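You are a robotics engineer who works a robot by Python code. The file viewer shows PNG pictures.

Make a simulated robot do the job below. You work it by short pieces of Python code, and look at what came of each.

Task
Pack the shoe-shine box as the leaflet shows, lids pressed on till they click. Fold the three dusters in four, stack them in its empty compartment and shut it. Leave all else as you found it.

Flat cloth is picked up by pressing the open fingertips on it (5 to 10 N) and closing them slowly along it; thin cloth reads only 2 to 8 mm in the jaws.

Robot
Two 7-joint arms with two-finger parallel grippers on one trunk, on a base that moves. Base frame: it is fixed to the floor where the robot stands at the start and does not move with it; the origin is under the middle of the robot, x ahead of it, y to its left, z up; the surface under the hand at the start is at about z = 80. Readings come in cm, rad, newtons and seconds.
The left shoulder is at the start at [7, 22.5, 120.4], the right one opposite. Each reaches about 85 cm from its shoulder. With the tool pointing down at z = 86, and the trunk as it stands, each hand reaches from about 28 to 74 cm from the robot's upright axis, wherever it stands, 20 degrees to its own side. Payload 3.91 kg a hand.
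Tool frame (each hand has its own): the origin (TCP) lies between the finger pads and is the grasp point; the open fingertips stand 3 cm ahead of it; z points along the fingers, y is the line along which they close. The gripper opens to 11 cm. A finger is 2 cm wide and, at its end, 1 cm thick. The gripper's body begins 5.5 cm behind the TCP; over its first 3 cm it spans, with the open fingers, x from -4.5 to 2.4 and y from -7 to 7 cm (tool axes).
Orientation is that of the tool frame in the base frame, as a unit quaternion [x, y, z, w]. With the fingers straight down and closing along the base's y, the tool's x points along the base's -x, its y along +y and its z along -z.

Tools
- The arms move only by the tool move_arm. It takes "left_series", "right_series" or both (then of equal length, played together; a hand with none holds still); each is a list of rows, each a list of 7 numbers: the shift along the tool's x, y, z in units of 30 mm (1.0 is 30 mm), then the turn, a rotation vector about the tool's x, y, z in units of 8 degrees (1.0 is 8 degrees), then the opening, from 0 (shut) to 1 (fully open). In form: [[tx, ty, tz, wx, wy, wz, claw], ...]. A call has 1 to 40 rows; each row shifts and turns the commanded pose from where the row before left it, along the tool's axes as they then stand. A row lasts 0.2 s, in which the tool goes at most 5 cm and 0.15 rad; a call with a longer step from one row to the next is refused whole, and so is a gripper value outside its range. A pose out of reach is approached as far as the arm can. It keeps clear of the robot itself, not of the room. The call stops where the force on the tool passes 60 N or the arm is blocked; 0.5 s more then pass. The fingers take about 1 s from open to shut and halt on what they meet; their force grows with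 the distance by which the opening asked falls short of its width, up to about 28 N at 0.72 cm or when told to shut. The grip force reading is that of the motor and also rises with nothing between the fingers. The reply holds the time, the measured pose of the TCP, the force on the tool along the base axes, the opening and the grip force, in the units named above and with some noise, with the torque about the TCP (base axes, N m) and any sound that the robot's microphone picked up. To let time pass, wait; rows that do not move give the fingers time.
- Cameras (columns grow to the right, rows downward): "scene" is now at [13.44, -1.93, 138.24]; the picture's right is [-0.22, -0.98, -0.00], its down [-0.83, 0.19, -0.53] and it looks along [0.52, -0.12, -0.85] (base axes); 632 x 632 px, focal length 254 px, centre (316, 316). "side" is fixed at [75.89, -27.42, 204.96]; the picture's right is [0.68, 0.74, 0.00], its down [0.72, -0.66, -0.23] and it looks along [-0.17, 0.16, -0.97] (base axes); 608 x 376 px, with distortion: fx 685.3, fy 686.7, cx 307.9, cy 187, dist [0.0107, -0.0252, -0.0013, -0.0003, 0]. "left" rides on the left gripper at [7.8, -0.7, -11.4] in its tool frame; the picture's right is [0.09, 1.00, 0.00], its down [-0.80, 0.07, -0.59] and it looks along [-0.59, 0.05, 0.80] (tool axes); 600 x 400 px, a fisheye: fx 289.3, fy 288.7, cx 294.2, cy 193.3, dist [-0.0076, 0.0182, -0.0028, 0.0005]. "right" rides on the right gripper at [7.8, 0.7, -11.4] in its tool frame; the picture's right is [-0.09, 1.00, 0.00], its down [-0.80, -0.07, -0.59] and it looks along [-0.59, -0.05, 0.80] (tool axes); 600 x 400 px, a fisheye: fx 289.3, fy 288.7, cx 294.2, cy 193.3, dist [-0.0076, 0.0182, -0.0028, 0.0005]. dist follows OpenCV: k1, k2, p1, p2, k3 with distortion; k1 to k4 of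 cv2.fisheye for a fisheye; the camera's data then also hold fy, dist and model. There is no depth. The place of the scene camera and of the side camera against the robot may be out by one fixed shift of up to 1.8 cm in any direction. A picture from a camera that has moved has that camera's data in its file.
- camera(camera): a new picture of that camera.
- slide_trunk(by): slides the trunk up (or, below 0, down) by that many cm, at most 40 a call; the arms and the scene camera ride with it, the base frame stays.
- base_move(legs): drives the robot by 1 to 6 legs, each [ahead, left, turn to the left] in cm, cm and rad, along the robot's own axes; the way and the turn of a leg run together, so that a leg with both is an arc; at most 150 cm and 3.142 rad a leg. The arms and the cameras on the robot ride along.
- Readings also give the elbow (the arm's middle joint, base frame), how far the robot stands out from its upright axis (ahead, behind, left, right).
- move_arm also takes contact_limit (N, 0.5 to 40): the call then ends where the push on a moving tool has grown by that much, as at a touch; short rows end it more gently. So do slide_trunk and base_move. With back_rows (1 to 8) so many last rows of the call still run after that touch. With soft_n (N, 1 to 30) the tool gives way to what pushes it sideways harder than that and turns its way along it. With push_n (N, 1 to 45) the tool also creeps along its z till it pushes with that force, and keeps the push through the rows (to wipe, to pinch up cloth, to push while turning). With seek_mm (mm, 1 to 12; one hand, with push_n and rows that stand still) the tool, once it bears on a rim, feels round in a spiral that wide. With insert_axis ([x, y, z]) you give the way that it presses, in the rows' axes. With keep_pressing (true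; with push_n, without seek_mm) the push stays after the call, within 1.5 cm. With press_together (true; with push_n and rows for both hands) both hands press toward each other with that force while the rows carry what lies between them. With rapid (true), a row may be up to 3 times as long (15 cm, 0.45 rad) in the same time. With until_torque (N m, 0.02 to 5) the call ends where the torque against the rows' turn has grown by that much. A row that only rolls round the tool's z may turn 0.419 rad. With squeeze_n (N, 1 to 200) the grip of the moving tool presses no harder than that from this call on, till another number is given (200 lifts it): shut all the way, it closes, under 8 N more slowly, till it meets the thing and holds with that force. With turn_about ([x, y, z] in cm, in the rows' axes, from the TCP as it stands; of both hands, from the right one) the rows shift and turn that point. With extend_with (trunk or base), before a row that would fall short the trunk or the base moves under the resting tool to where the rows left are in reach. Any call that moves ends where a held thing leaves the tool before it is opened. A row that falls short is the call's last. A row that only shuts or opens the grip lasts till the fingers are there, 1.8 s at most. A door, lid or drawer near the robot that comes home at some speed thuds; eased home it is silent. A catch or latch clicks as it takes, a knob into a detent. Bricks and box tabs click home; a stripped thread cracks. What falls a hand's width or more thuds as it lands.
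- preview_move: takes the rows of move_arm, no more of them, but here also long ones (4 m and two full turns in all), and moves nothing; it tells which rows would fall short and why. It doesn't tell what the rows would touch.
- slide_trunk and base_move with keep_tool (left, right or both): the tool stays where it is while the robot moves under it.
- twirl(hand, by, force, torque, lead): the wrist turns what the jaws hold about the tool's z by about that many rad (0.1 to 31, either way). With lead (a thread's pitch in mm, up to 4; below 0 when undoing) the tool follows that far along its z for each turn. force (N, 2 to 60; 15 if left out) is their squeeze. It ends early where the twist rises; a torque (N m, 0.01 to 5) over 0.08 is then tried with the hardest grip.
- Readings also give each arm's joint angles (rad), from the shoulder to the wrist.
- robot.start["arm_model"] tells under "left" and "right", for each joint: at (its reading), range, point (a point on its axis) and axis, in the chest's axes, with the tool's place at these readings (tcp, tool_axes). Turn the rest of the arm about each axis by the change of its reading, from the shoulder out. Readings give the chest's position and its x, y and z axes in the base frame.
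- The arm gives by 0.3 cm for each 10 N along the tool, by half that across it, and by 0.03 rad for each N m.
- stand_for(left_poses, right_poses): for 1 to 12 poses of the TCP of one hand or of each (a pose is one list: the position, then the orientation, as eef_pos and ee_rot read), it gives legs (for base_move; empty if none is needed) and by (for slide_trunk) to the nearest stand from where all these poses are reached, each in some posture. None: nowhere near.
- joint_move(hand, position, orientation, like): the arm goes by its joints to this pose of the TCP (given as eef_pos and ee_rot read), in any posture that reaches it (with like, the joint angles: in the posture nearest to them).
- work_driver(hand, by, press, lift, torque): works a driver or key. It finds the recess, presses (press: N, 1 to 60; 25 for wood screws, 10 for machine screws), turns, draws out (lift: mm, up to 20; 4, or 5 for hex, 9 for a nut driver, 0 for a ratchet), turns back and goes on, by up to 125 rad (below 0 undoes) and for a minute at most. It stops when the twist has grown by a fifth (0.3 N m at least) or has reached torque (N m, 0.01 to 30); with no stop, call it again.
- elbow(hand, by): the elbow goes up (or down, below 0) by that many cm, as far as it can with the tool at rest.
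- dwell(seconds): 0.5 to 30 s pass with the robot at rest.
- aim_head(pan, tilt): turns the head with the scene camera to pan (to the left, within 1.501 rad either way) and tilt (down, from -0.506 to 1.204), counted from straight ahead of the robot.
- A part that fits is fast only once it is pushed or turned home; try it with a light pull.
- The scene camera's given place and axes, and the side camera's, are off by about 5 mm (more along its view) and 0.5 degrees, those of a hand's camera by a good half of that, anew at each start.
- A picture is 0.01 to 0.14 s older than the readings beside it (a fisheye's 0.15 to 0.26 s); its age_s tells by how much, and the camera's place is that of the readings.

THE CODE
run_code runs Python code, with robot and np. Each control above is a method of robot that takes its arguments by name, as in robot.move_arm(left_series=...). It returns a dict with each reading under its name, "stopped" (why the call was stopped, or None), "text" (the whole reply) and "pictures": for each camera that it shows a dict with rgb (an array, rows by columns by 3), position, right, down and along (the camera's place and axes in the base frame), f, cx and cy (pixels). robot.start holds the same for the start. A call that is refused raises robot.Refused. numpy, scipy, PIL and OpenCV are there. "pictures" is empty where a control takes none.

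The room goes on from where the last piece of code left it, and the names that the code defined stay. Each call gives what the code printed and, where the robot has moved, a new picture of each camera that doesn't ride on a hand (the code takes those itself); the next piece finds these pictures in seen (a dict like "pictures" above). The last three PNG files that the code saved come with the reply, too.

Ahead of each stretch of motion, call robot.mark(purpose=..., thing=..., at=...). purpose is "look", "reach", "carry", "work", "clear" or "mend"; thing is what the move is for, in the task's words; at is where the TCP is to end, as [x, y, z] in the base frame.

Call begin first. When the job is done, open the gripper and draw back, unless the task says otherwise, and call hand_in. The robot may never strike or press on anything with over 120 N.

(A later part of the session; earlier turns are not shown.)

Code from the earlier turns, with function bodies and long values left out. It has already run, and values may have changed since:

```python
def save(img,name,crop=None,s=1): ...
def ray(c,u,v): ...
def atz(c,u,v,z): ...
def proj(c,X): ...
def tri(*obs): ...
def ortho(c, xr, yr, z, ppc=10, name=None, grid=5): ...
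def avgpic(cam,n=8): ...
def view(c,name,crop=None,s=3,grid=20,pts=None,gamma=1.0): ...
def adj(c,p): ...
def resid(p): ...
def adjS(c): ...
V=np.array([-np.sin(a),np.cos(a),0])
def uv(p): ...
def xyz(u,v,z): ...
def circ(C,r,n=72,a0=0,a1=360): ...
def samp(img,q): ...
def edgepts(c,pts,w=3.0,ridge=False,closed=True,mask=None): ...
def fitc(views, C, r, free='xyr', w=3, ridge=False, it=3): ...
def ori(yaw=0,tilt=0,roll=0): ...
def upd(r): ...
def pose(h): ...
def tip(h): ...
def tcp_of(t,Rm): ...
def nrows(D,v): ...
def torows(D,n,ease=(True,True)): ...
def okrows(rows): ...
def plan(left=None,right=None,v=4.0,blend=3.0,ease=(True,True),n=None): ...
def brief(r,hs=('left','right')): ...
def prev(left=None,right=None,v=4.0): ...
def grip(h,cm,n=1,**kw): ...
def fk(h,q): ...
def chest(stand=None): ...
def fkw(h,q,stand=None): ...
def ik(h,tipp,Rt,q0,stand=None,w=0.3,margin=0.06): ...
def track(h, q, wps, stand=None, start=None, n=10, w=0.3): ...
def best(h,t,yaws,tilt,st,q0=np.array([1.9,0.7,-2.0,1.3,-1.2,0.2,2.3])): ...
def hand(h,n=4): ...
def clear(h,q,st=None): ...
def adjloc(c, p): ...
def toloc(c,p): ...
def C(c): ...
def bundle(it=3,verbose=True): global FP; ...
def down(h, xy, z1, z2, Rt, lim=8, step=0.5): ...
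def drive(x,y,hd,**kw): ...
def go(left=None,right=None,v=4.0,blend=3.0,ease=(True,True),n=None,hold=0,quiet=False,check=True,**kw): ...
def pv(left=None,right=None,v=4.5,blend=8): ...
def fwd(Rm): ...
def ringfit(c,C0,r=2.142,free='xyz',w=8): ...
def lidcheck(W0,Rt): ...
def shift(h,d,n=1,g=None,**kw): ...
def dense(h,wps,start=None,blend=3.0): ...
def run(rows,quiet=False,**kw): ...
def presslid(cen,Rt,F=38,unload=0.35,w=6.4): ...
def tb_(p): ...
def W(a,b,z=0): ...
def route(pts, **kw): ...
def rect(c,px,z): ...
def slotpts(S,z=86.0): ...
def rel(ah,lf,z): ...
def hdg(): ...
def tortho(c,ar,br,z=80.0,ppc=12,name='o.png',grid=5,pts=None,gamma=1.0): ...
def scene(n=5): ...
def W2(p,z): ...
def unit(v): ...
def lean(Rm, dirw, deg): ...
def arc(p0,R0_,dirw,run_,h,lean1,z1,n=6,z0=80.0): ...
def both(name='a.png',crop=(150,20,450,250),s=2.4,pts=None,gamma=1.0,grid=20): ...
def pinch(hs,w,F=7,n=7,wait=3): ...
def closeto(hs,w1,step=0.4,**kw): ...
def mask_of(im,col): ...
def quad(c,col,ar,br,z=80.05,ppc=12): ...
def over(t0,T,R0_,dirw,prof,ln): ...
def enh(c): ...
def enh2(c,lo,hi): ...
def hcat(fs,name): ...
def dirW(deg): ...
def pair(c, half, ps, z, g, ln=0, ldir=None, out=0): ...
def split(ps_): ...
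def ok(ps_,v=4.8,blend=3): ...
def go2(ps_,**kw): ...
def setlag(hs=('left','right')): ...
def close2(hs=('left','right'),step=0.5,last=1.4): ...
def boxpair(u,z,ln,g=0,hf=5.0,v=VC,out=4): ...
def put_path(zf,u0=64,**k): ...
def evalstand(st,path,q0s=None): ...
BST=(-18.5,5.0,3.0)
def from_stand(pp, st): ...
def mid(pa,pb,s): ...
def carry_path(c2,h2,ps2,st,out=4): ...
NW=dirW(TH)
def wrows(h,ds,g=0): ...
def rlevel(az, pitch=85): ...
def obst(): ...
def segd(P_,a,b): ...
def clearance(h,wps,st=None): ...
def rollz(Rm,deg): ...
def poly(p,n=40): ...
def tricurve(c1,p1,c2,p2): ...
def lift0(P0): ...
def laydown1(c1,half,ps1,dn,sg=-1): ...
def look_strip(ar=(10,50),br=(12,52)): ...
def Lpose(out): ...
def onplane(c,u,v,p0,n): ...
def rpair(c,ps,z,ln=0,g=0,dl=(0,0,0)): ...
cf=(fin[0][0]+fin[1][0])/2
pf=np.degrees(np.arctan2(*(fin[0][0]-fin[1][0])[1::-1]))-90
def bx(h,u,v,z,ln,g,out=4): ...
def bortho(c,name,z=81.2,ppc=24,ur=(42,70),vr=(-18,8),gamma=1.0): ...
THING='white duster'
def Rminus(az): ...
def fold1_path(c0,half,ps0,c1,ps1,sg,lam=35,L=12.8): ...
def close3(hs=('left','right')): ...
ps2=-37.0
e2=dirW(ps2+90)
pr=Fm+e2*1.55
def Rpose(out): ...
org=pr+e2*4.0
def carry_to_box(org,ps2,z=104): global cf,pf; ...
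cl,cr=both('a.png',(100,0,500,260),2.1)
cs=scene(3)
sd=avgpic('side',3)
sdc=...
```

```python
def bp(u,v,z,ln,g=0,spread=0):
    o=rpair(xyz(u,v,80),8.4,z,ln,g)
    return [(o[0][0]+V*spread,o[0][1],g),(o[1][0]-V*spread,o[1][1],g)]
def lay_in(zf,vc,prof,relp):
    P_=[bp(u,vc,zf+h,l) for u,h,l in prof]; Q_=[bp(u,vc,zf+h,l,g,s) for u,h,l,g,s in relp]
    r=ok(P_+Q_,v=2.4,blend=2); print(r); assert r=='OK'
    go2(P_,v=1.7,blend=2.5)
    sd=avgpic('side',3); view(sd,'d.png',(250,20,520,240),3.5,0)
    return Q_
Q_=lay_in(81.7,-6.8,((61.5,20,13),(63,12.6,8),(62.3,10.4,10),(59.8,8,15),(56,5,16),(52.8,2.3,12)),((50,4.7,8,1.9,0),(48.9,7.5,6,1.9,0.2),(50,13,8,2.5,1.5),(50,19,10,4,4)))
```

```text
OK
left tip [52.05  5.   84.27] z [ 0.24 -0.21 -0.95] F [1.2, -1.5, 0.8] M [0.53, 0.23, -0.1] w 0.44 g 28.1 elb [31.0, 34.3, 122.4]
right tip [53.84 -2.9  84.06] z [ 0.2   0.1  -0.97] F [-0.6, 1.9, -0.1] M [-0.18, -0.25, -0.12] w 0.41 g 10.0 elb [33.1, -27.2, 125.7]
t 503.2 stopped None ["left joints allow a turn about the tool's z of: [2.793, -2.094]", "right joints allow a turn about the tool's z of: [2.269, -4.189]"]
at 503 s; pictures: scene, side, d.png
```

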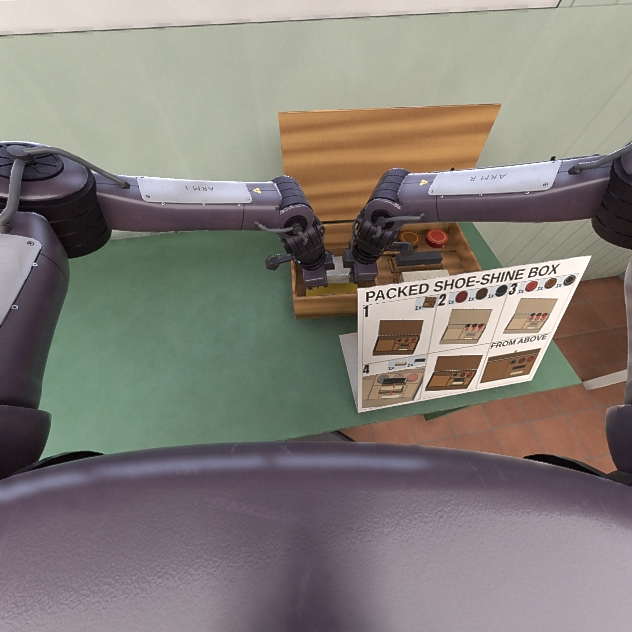

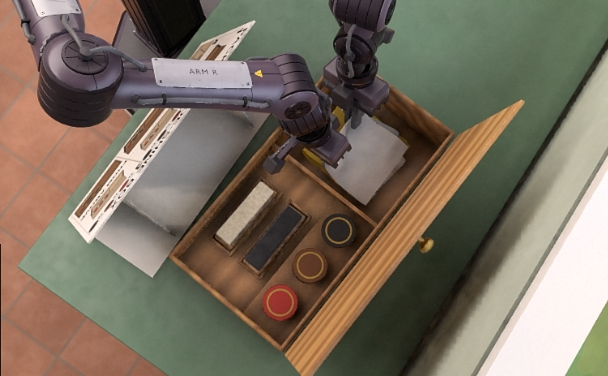

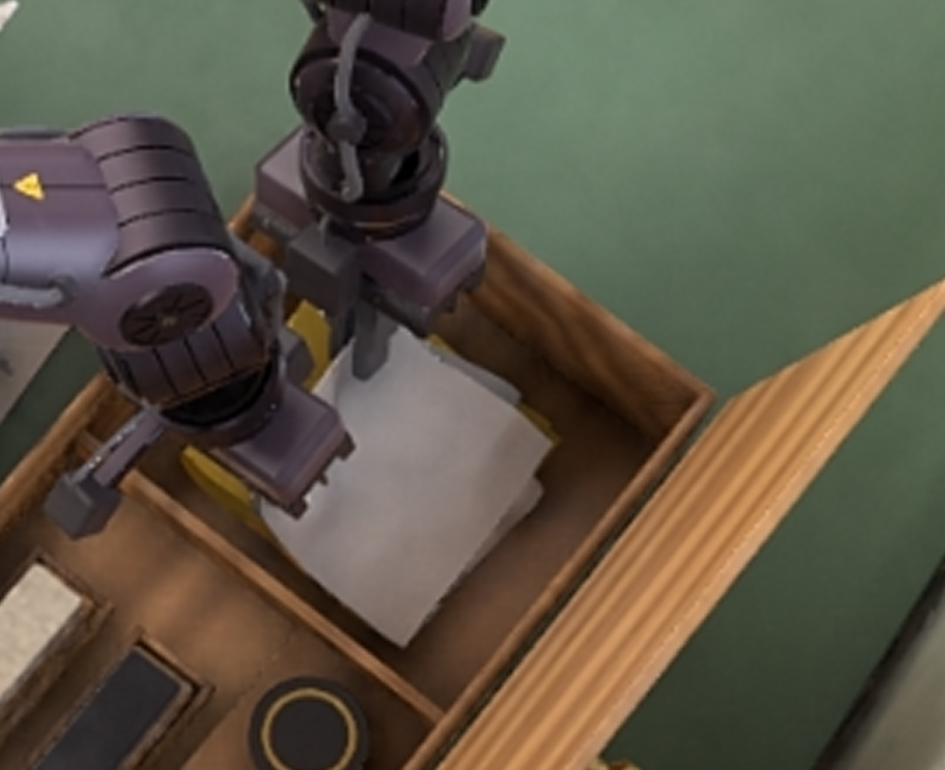

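```python
def release_in(Q_):
    robot.mark(purpose='clear',thing=THING,at=list(tcp_of(*Q_[-1][0][:2])))
    run({'left_series':[[0,0,0,0,0,0,1.9/11]],'right_series':[[0,0,0,0,0,0,1.9/11]]},quiet=True)
    go2(Q_,v=2.2,blend=2.5)
release_in(Q_)
cl=C(hand('left',6)); cr=C(hand('right',6))
bortho(cl,'_l.png',82.3,gamma=0.7); bortho(cr,'_r.png',82.3,gamma=0.7); hcat(['_l.png','_r.png'],'a.png')
sd=avgpic('side',6); view(sd,'d.png',(280,60,450,230),5,0,gamma=0.75)
```

```text
left tip [ 48.71   8.43 101.04] z [ 0.2  -0.22 -0.95] F [-0.8, 0.5, 1.9] M [0.26, -0.1, -0.14] w 3.84 g 0.0 elb [27.6, 39.6, 130.8]
right tip [ 51.64  -7.22 100.76] z [ 0.16  0.09 -0.98] F [-0.3, 2.2, -1.3] M [-0.18, -0.16, -0.06] w 4.1 g 0.1 elb [28.4, -32.2, 134.1]
t 507.3 stopped None ["left joints allow a turn about the tool's z of: [4.712, -1.745]", "right joints allow a turn about the tool's z of: [2.094, -4.189]"]
at 507 s; pictures: scene, side, a.png, d.png
```

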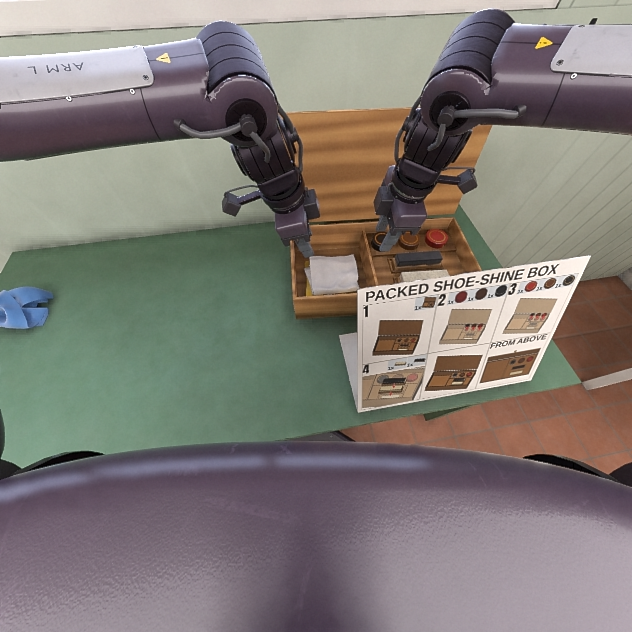

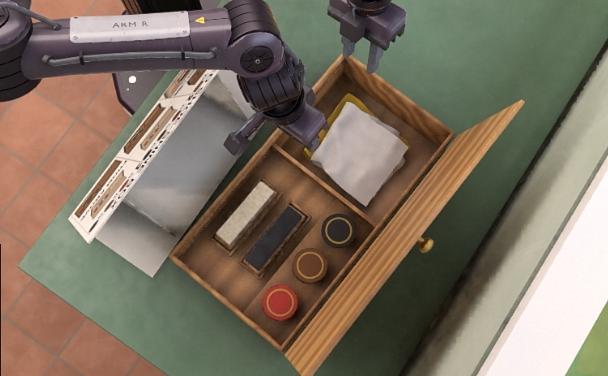

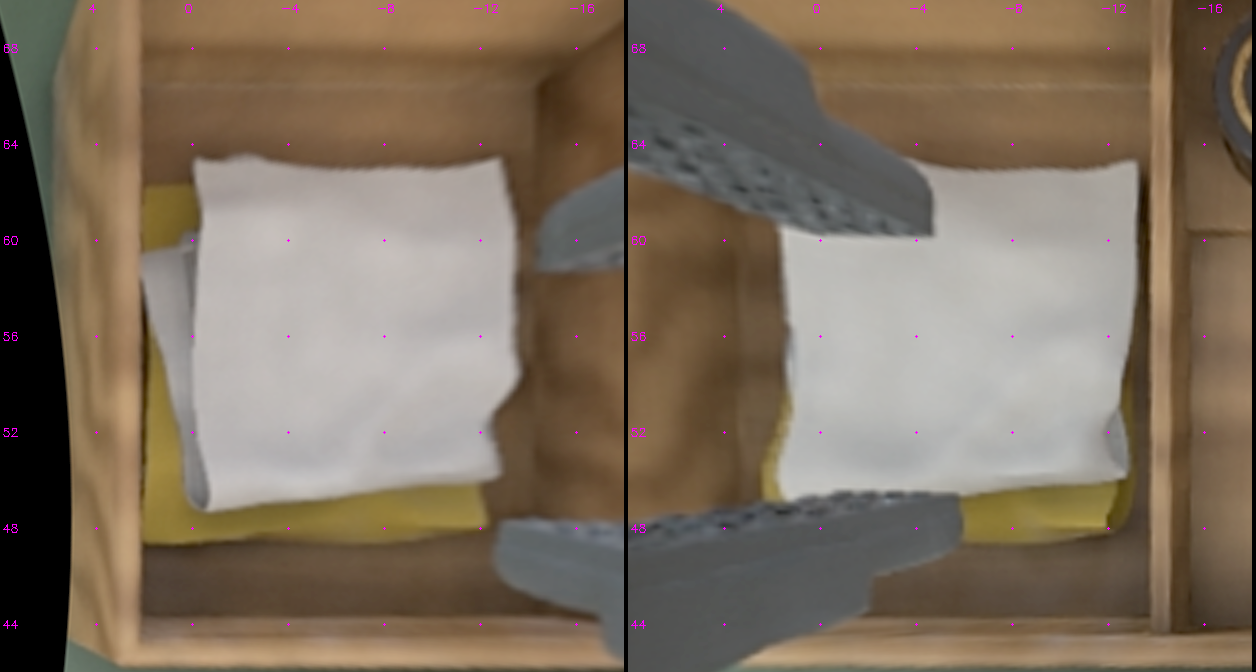

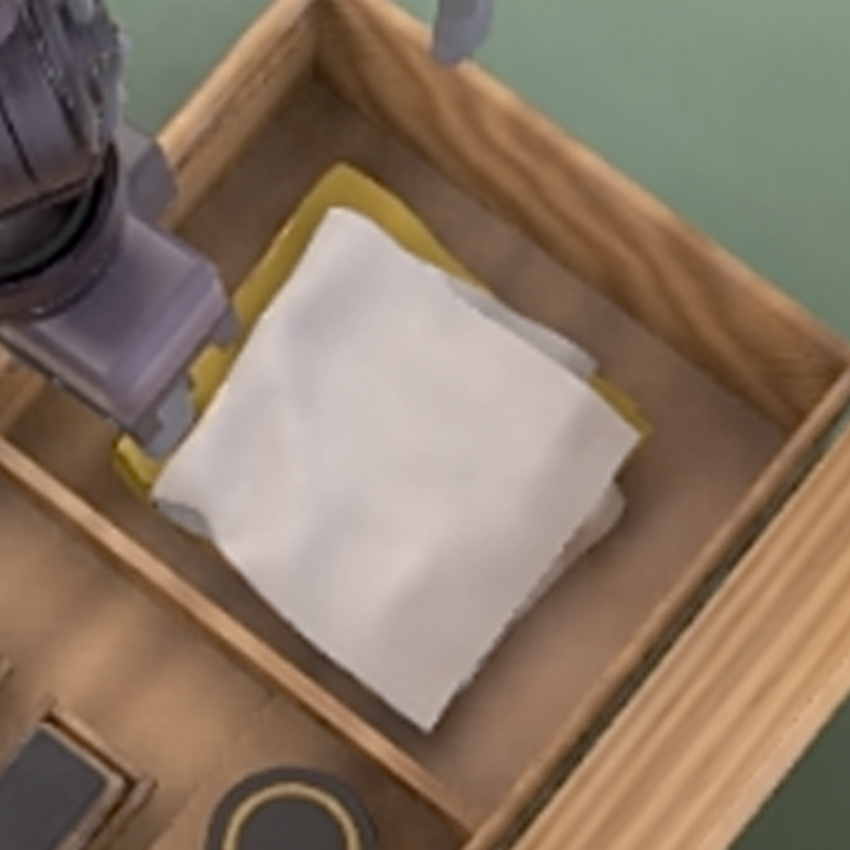

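```python
cl=C(hand('left',12)); cr=C(hand('right',12)); sd=avgpic('side',12); sd['h']='side'; sdc=C(sd); cs=scene(12)
q=proj(cl,np.array([xyz(46,4,82),xyz(66,4,82),xyz(46,-14,82),xyz(66,-14,82)])); print(q)
view(enh2(cl,10,190),'l.png',(205,80,395,215),8,10,gamma=0.85)
view(enh2(sdc,40,230),'_d.png',(370,105,420,190),11,5); view(enh2(cs,30,230),'_s.png',(298,245,368,300),11,5); hcat(['_d.png','_s.png'],'a.png')
view(enh2(cr,10,190),'r.png',(205,60,385,215),7,10,gamma=0.85)
```

```text
[[233.16   8.61]
 [409.13  23.1 ]
 [237.4  138.37]
 [372.79 135.26]]
at 507 s; pictures: l.png, a.png, r.png
```

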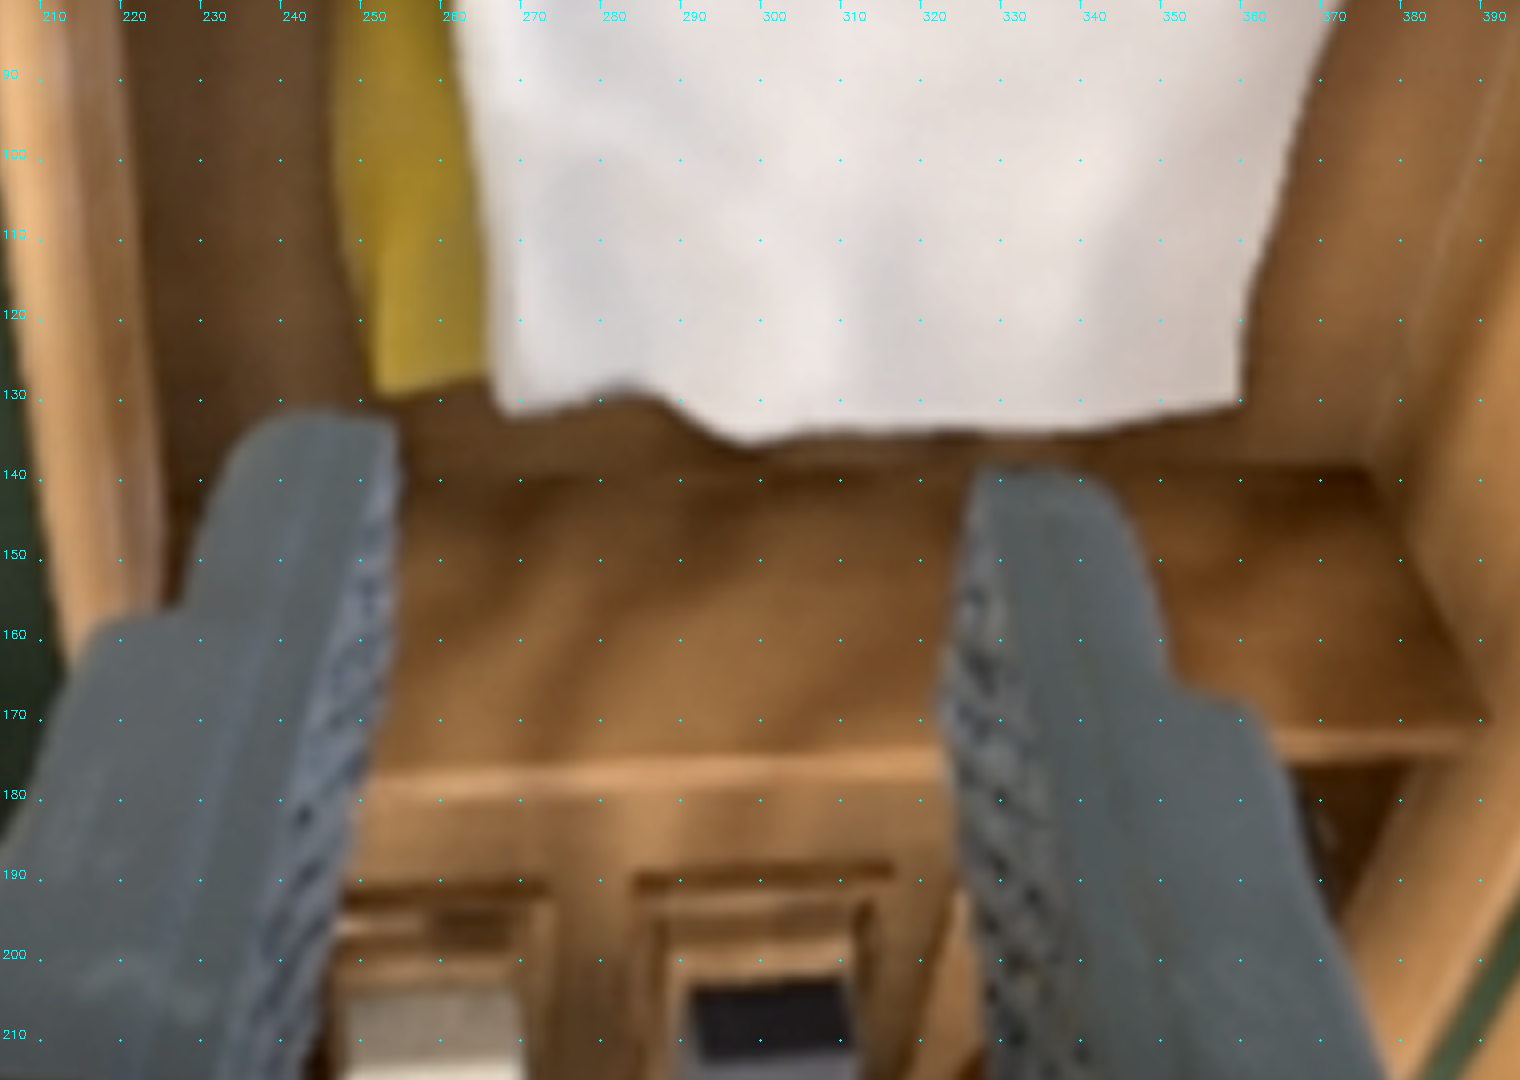

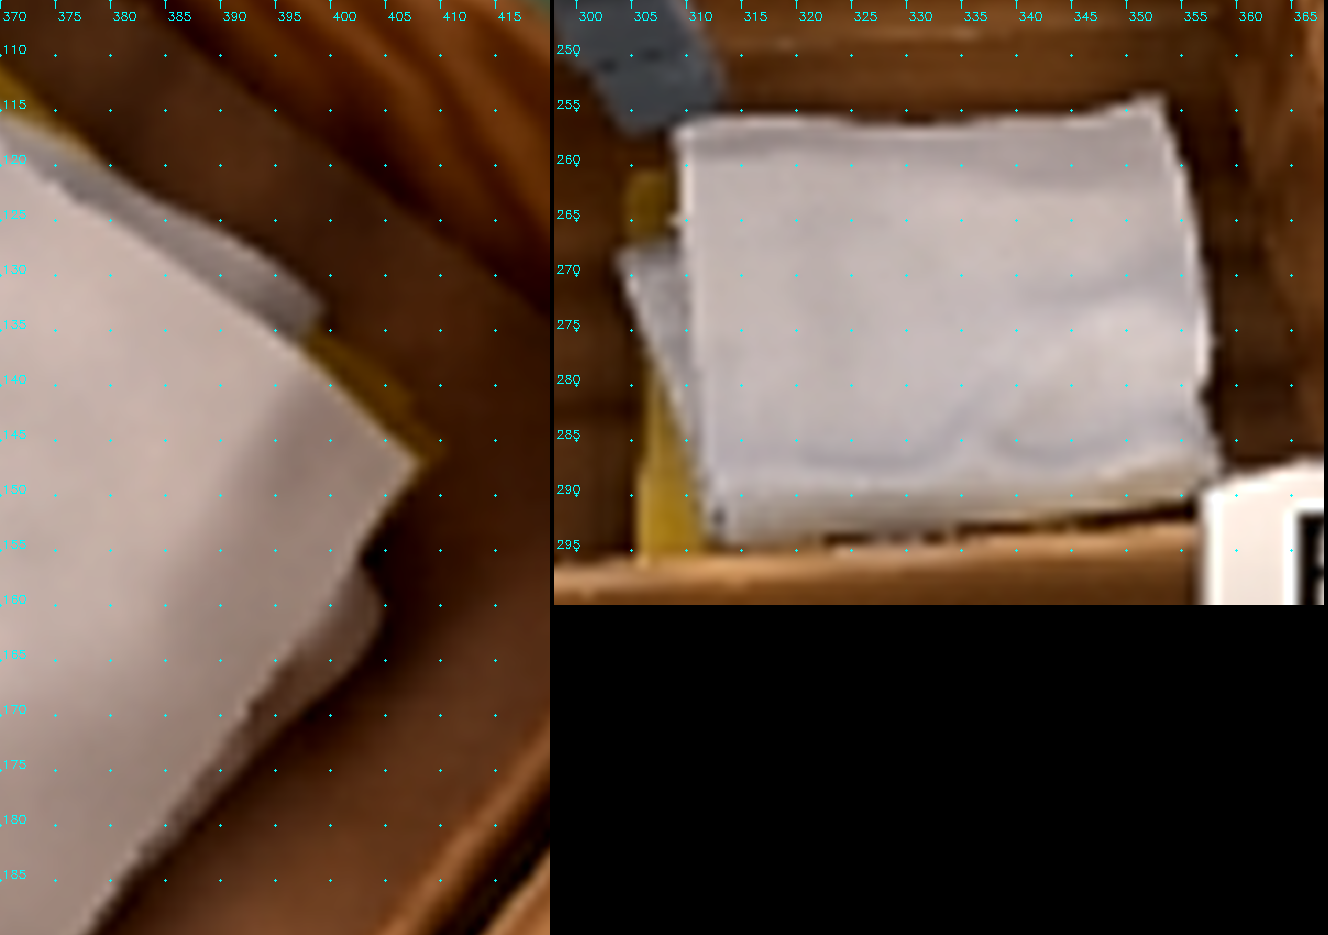

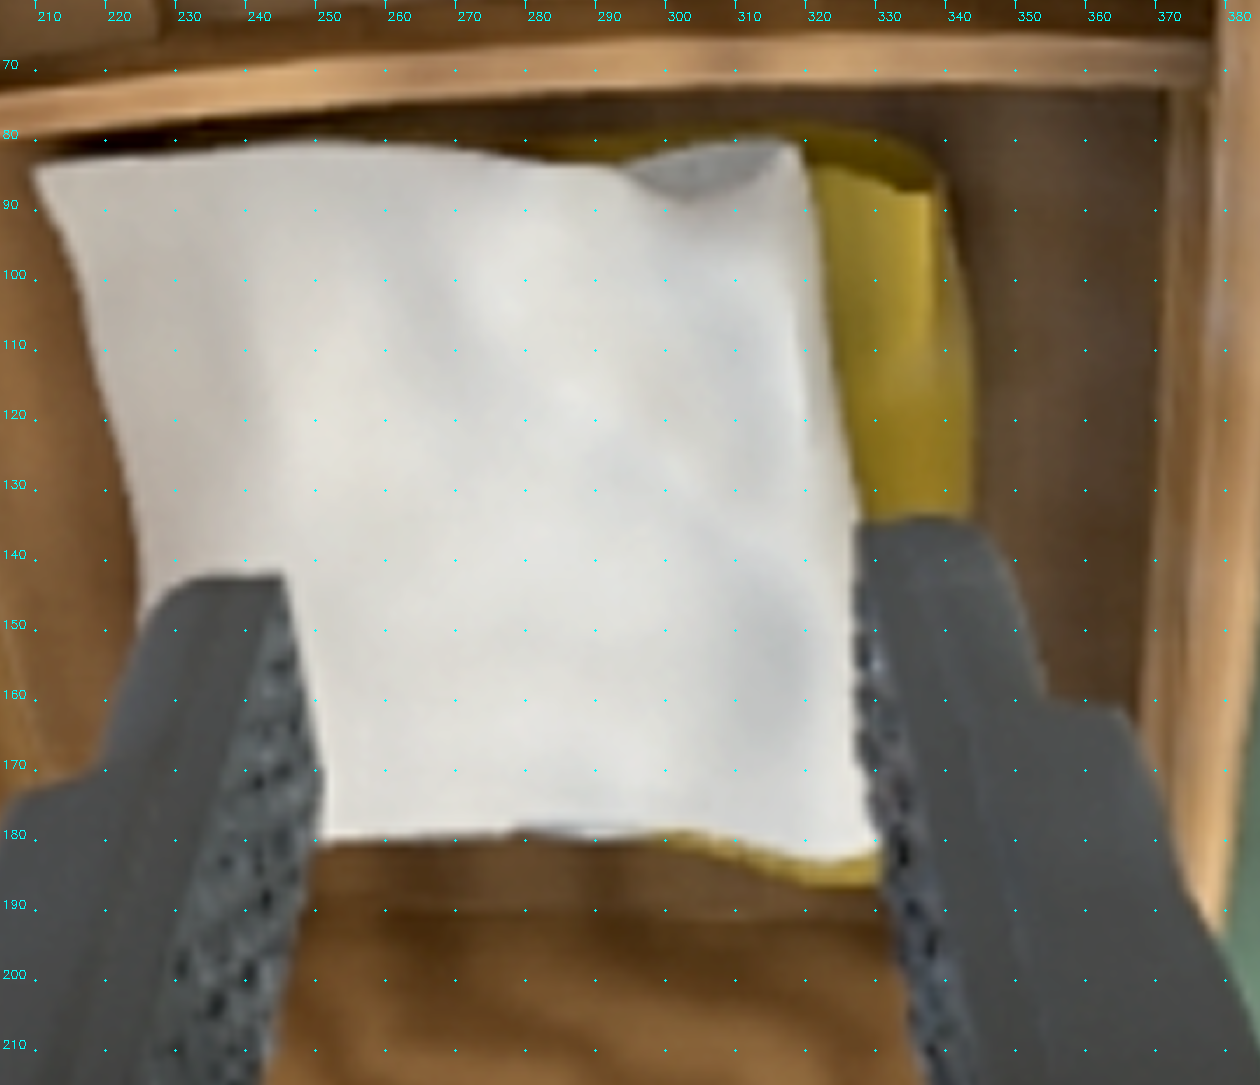

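```python
view(enh2(cl,10,200),'l.png',(240,5,400,75),10,10,gamma=0.85)
def Lpx(u,v): return proj(cl,xyz(u,v,82.3)[None])[0]
for nm,o in (('T1',((sdc,408,147),(cl,*Lpx(63.45,-0.08)),(cs,309.2,256.6))),('B4',((sdc,399.3,132.8),(cl,*Lpx(59.4,2.1)),(cs,304,268))),('T2',((sdc,404.7,160),(cl,*Lpx(63.6,-2.3)))),
             ('M1 top',((cl,360,130.7),(cr,210,84.3))),('C',((cl,267.5,132),(cr,318,80.5))),('M2',((cl,*Lpx(48.75,-0.6)),(sdc,280+332/5,60+207/5)))):
    X,e=tri(*o); print(nm,uv(X),e)
```

```text
T1 [63.    0.45 83.01] [0.07 0.23 0.26]
B4 [59.85  2.14 81.55] [0.16 0.32 0.34]
T2 [63.79 -2.02 82.5 ] [0.35 0.35]
M1 top [ 63.5  -13.04  82.07] [0.1 0.1]
C [ 50.16 -12.79  82.39] [0.05 0.05]
M2 [48.74 -0.   83.66] [0.08 0.08]
at 507 s; pictures: l.png
```

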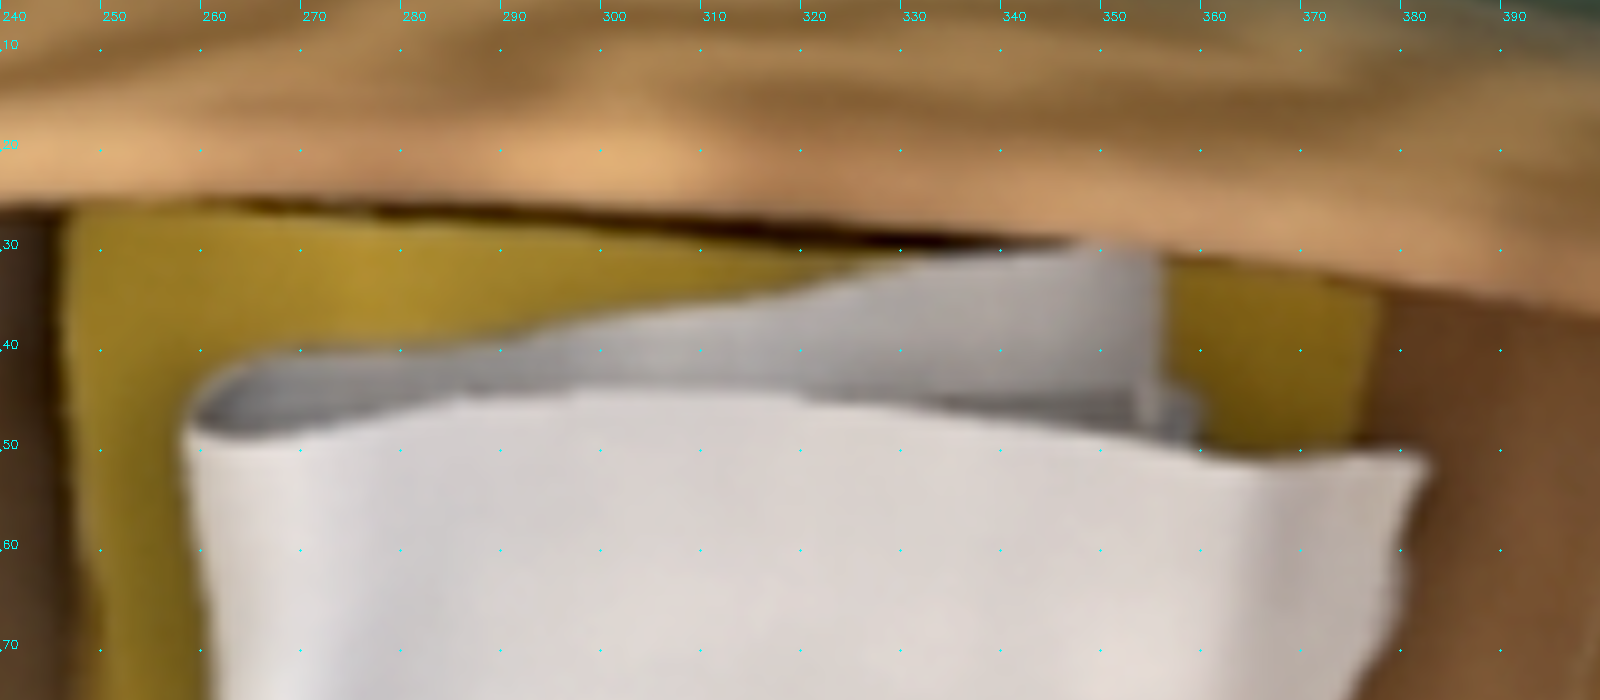

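```python
THING='blue duster'
robot.mark(purpose='reach',thing=THING,at=list(W(39,69,83)))
route([(-20.0,50,13.5)])
cs=scene(12); cs0=cs
tortho(enh2(cs,0,200),(32,60),(60,92),81,30,'s.png',grid=2)
```

```text
left tip [ 35.77  60.82 101.04] z [ 0.23 -0.18 -0.95] F [-0.4, -1.9, 2.2] M [0.27, 0.1, -0.06] w 3.84 g 0.0 elb [9.9, 88.1, 130.8]
right tip [ 41.3   45.87 100.73] z [ 0.14  0.11 -0.98] F [0.4, 1.8, -0.1] M [-0.17, -0.25, -0.03] w 4.1 g 0.0 elb [22.4, 17.5, 134.1]
t 510.6 stopped None []
stand [-19.31  50.05   0.  ] 12.83425461093044
at 511 s; pictures: scene, side, s.png
```

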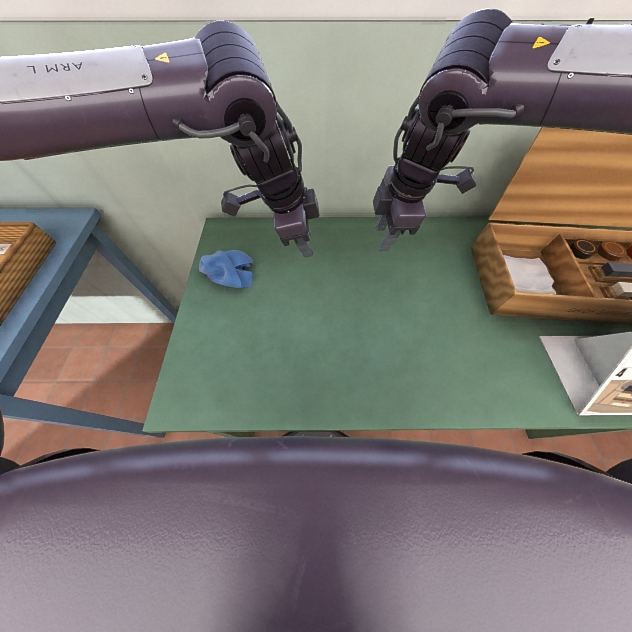

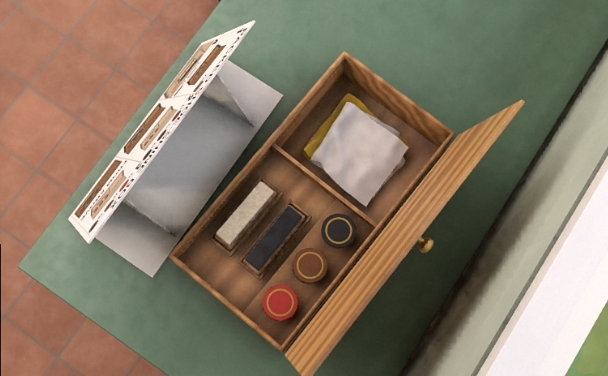

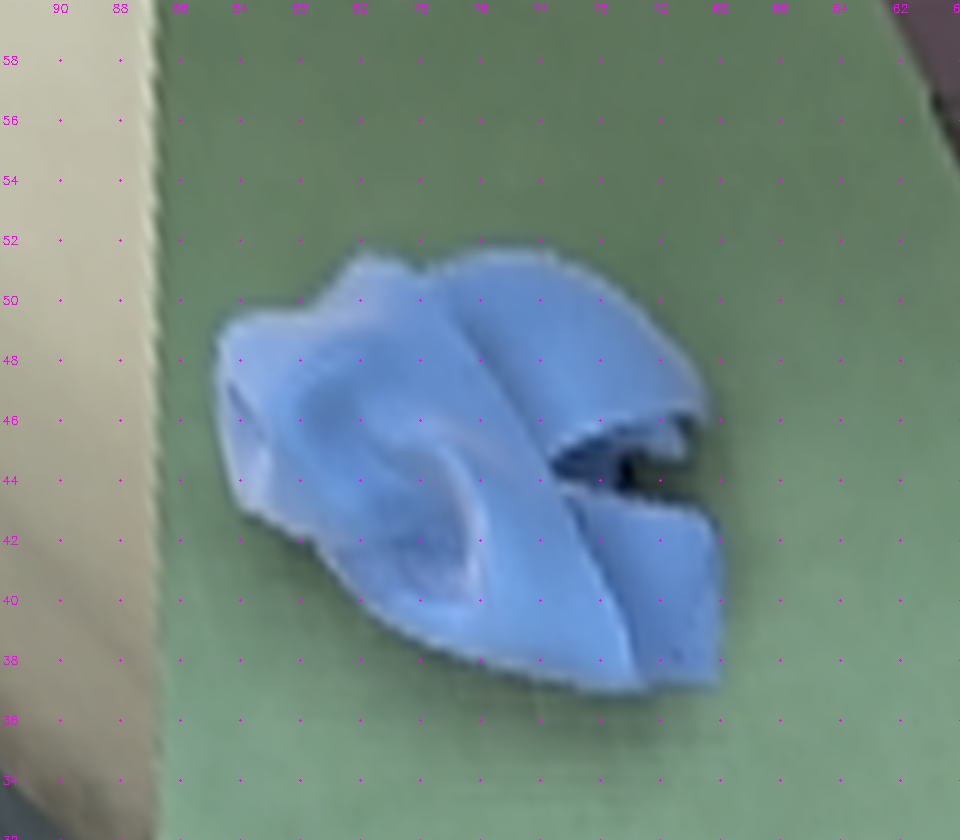

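```python
go(left=[(W(37,64,96),lean(Rminus(-90),NW,8),4.6),(W(40,72,90),Rminus(-90),4.6)],v=3.5,blend=5)
cl=C(hand('left',10))
view(enh2(cl,0,200),'l.png',(180,0,460,230),5,10)
```

```text
left tip [37.57 83.   90.04] z [ 0.  0. -1.] F [-0.8, 0.2, 3.3] M [0.03, -0.04, 0.07] w 4.56 g 0.1 elb [9.8, 89.5, 127.7]
t 513.7 stopped None ["left joints allow a turn about the tool's z of: [4.014, -2.269]"]
at 514 s; pictures: scene, side, l.png
```

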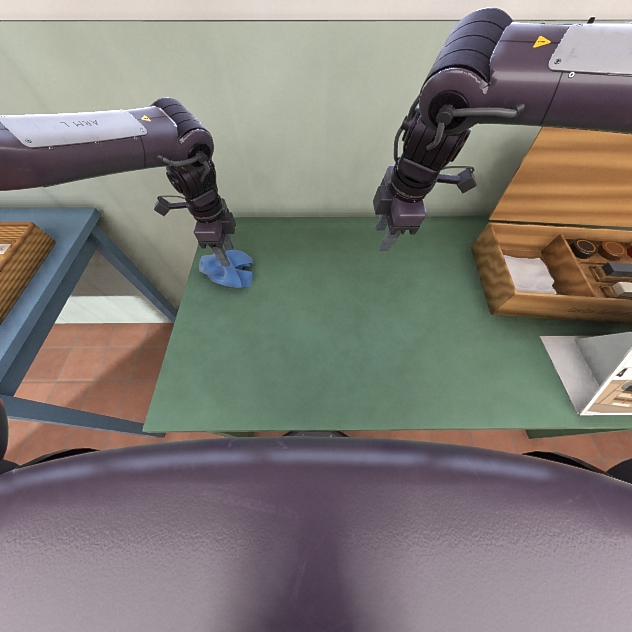

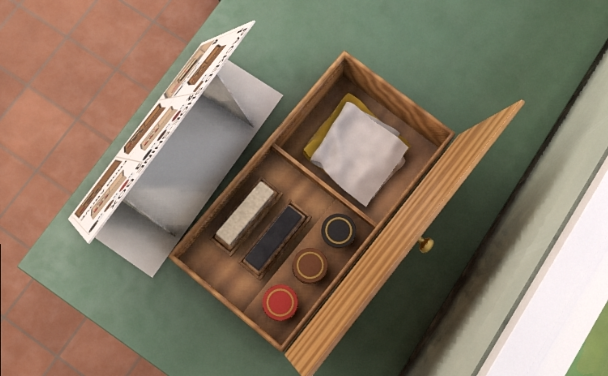

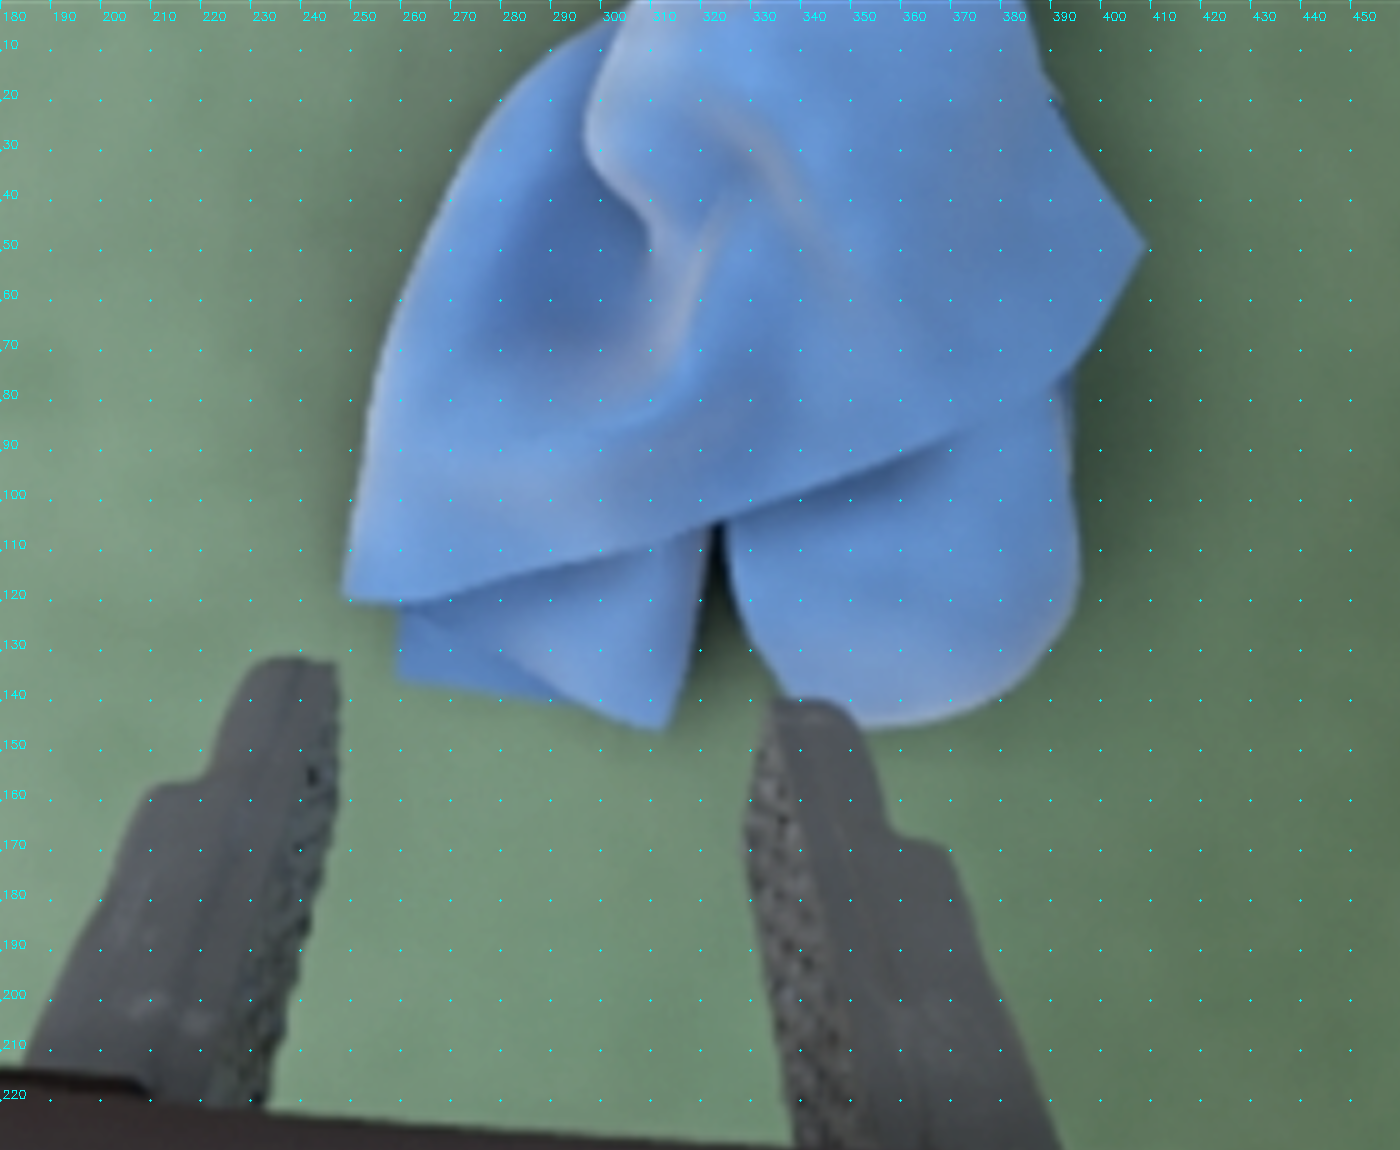

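```python
def Spx(a_,b_,z=81): return proj(cs0,W(a_,b_,z)[None])[0]
pts={}
for nm,o in (('P',((cl,248.3,120),(cs0,*Spx(37.05,70.6)))),('Q',((cl,409,49),(cs0,*Spx(51.6,79.8)))),('R',((cl,259,136),(cs0,*Spx(37.2,68.1)))),('S',((cl,313,146),(cs0,*Spx(43.0,68.3))))):
    X,e=tri(*o); pts[nm]=X; print(nm,tb_(X)[:2],X[2],e)
tortho(enh2(cl,0,200),(32,52),(62,82),80.15,40,'a.png',grid=2)
view(enh2(cl,20,190),'l.png',(235,90,335,160),13,5)
```

```text
P [36.51 70.22] 81.86 [0.11 0.11]
Q [47.67 77.87] 84.85 [0.12 0.12]
R [37.4  68.16] 80.76 [0.02 0.02]
S [42.26 68.05] 81.84 [0.03 0.03]
at 514 s; pictures: a.png, l.png
```

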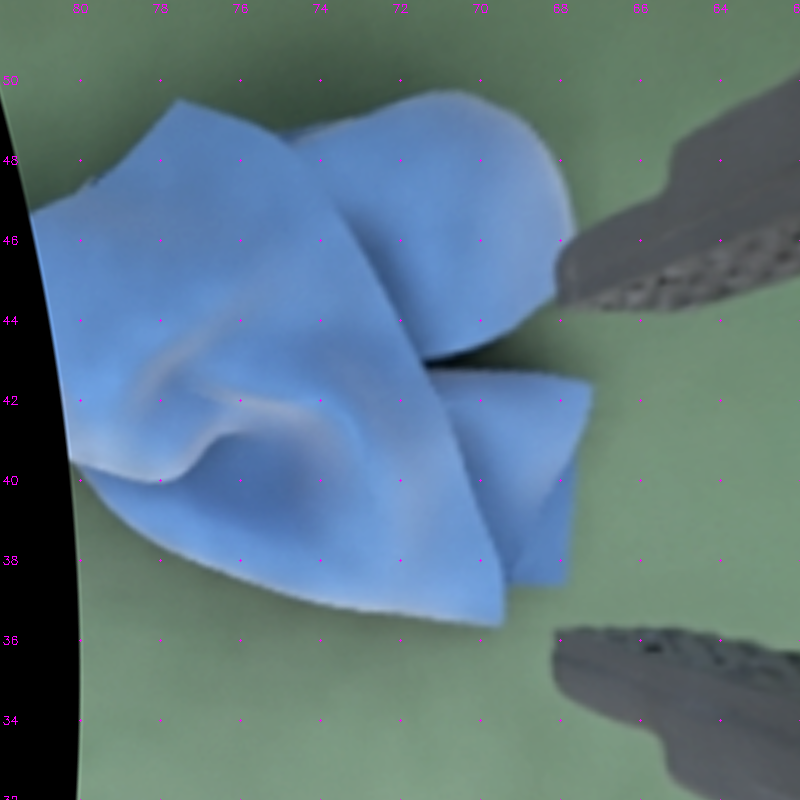

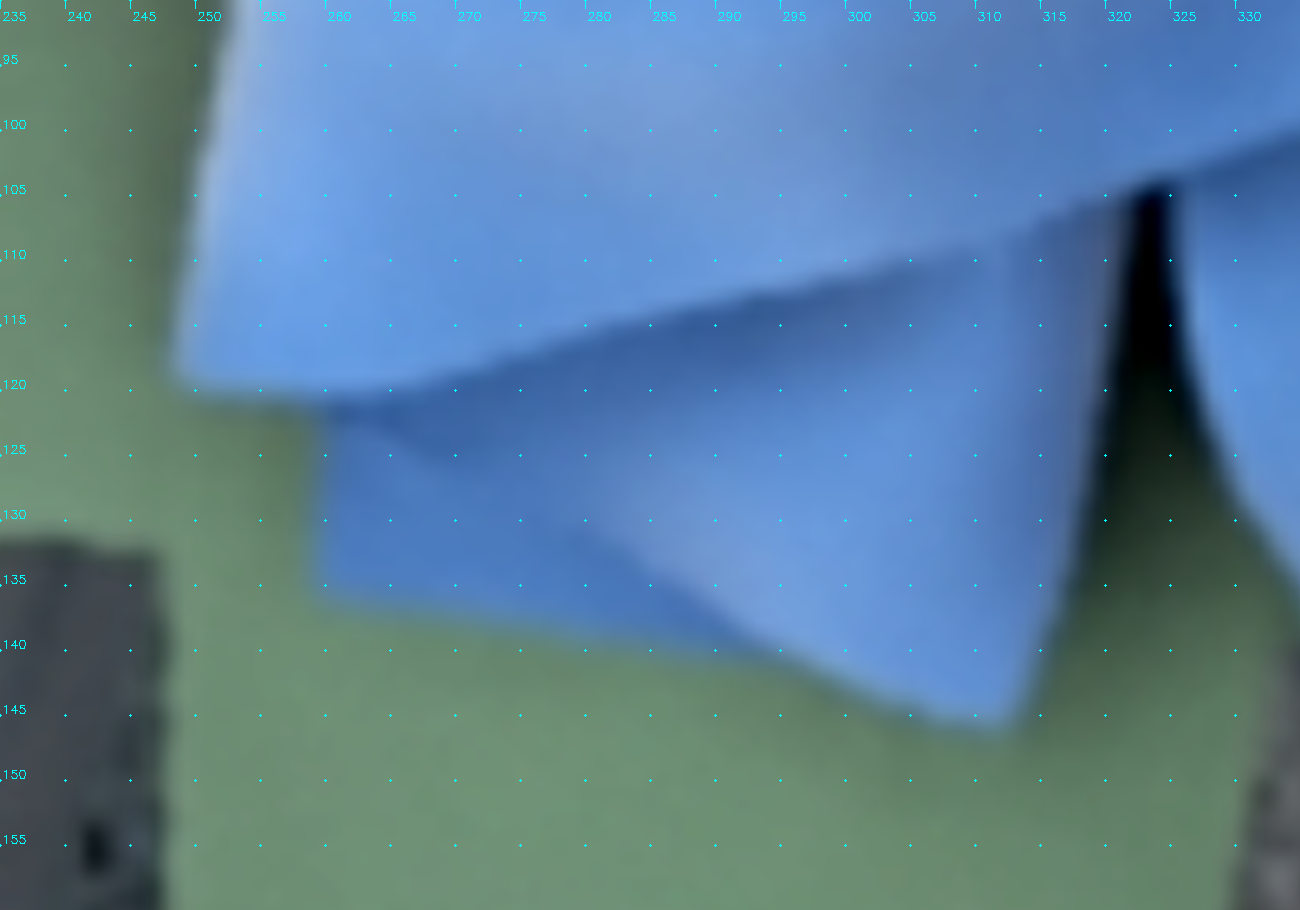

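```python
RQ=Rminus(-168)
for ln in (0,8,14):
    print(ln,end=' '); pv([(W(44,75.5,90),lean(Rminus(-135),NW,ln),5.4),(W(46.8,77.7,88.5),lean(RQ,NW,ln),5.4),(W(46.8,77.7,83.8),lean(RQ,NW,ln),5.4)],None,v=3.5,blend=1)
```

```text
0 16 every row is in reach
8 16 every row is in reach
14 17 every row is in reach
at 514 s; pictures: scene, side
```

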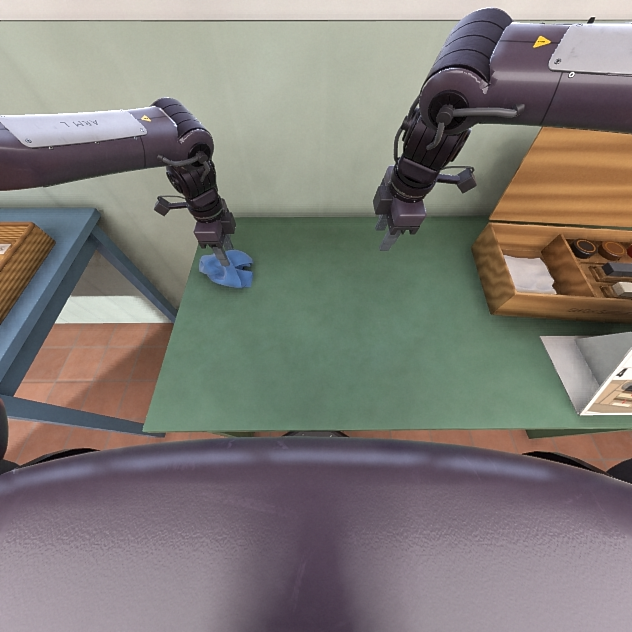

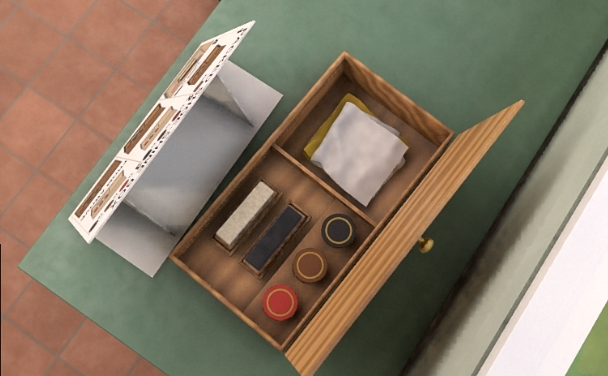

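```python
import inspect
cs=scene(); cl=hand('left')
view(cs,'s.png',s=1.5)
view(cl,'l.png',s=2)
print(pose('left'),pose('right'))
```

```text
(array([37.56, 83.  , 93.04]), array([[-0.23,  0.97,  0.  ],
       [ 0.97,  0.23,  0.  ],
       [-0.  ,  0.  , -1.  ]])) (array([ 40.87,  45.52, 103.67]), array([[ 0.31, -0.94,  0.14],
       [-0.95, -0.3 ,  0.11],
       [-0.06, -0.17, -0.98]]))
at 514 s; pictures: s.png, l.png
```

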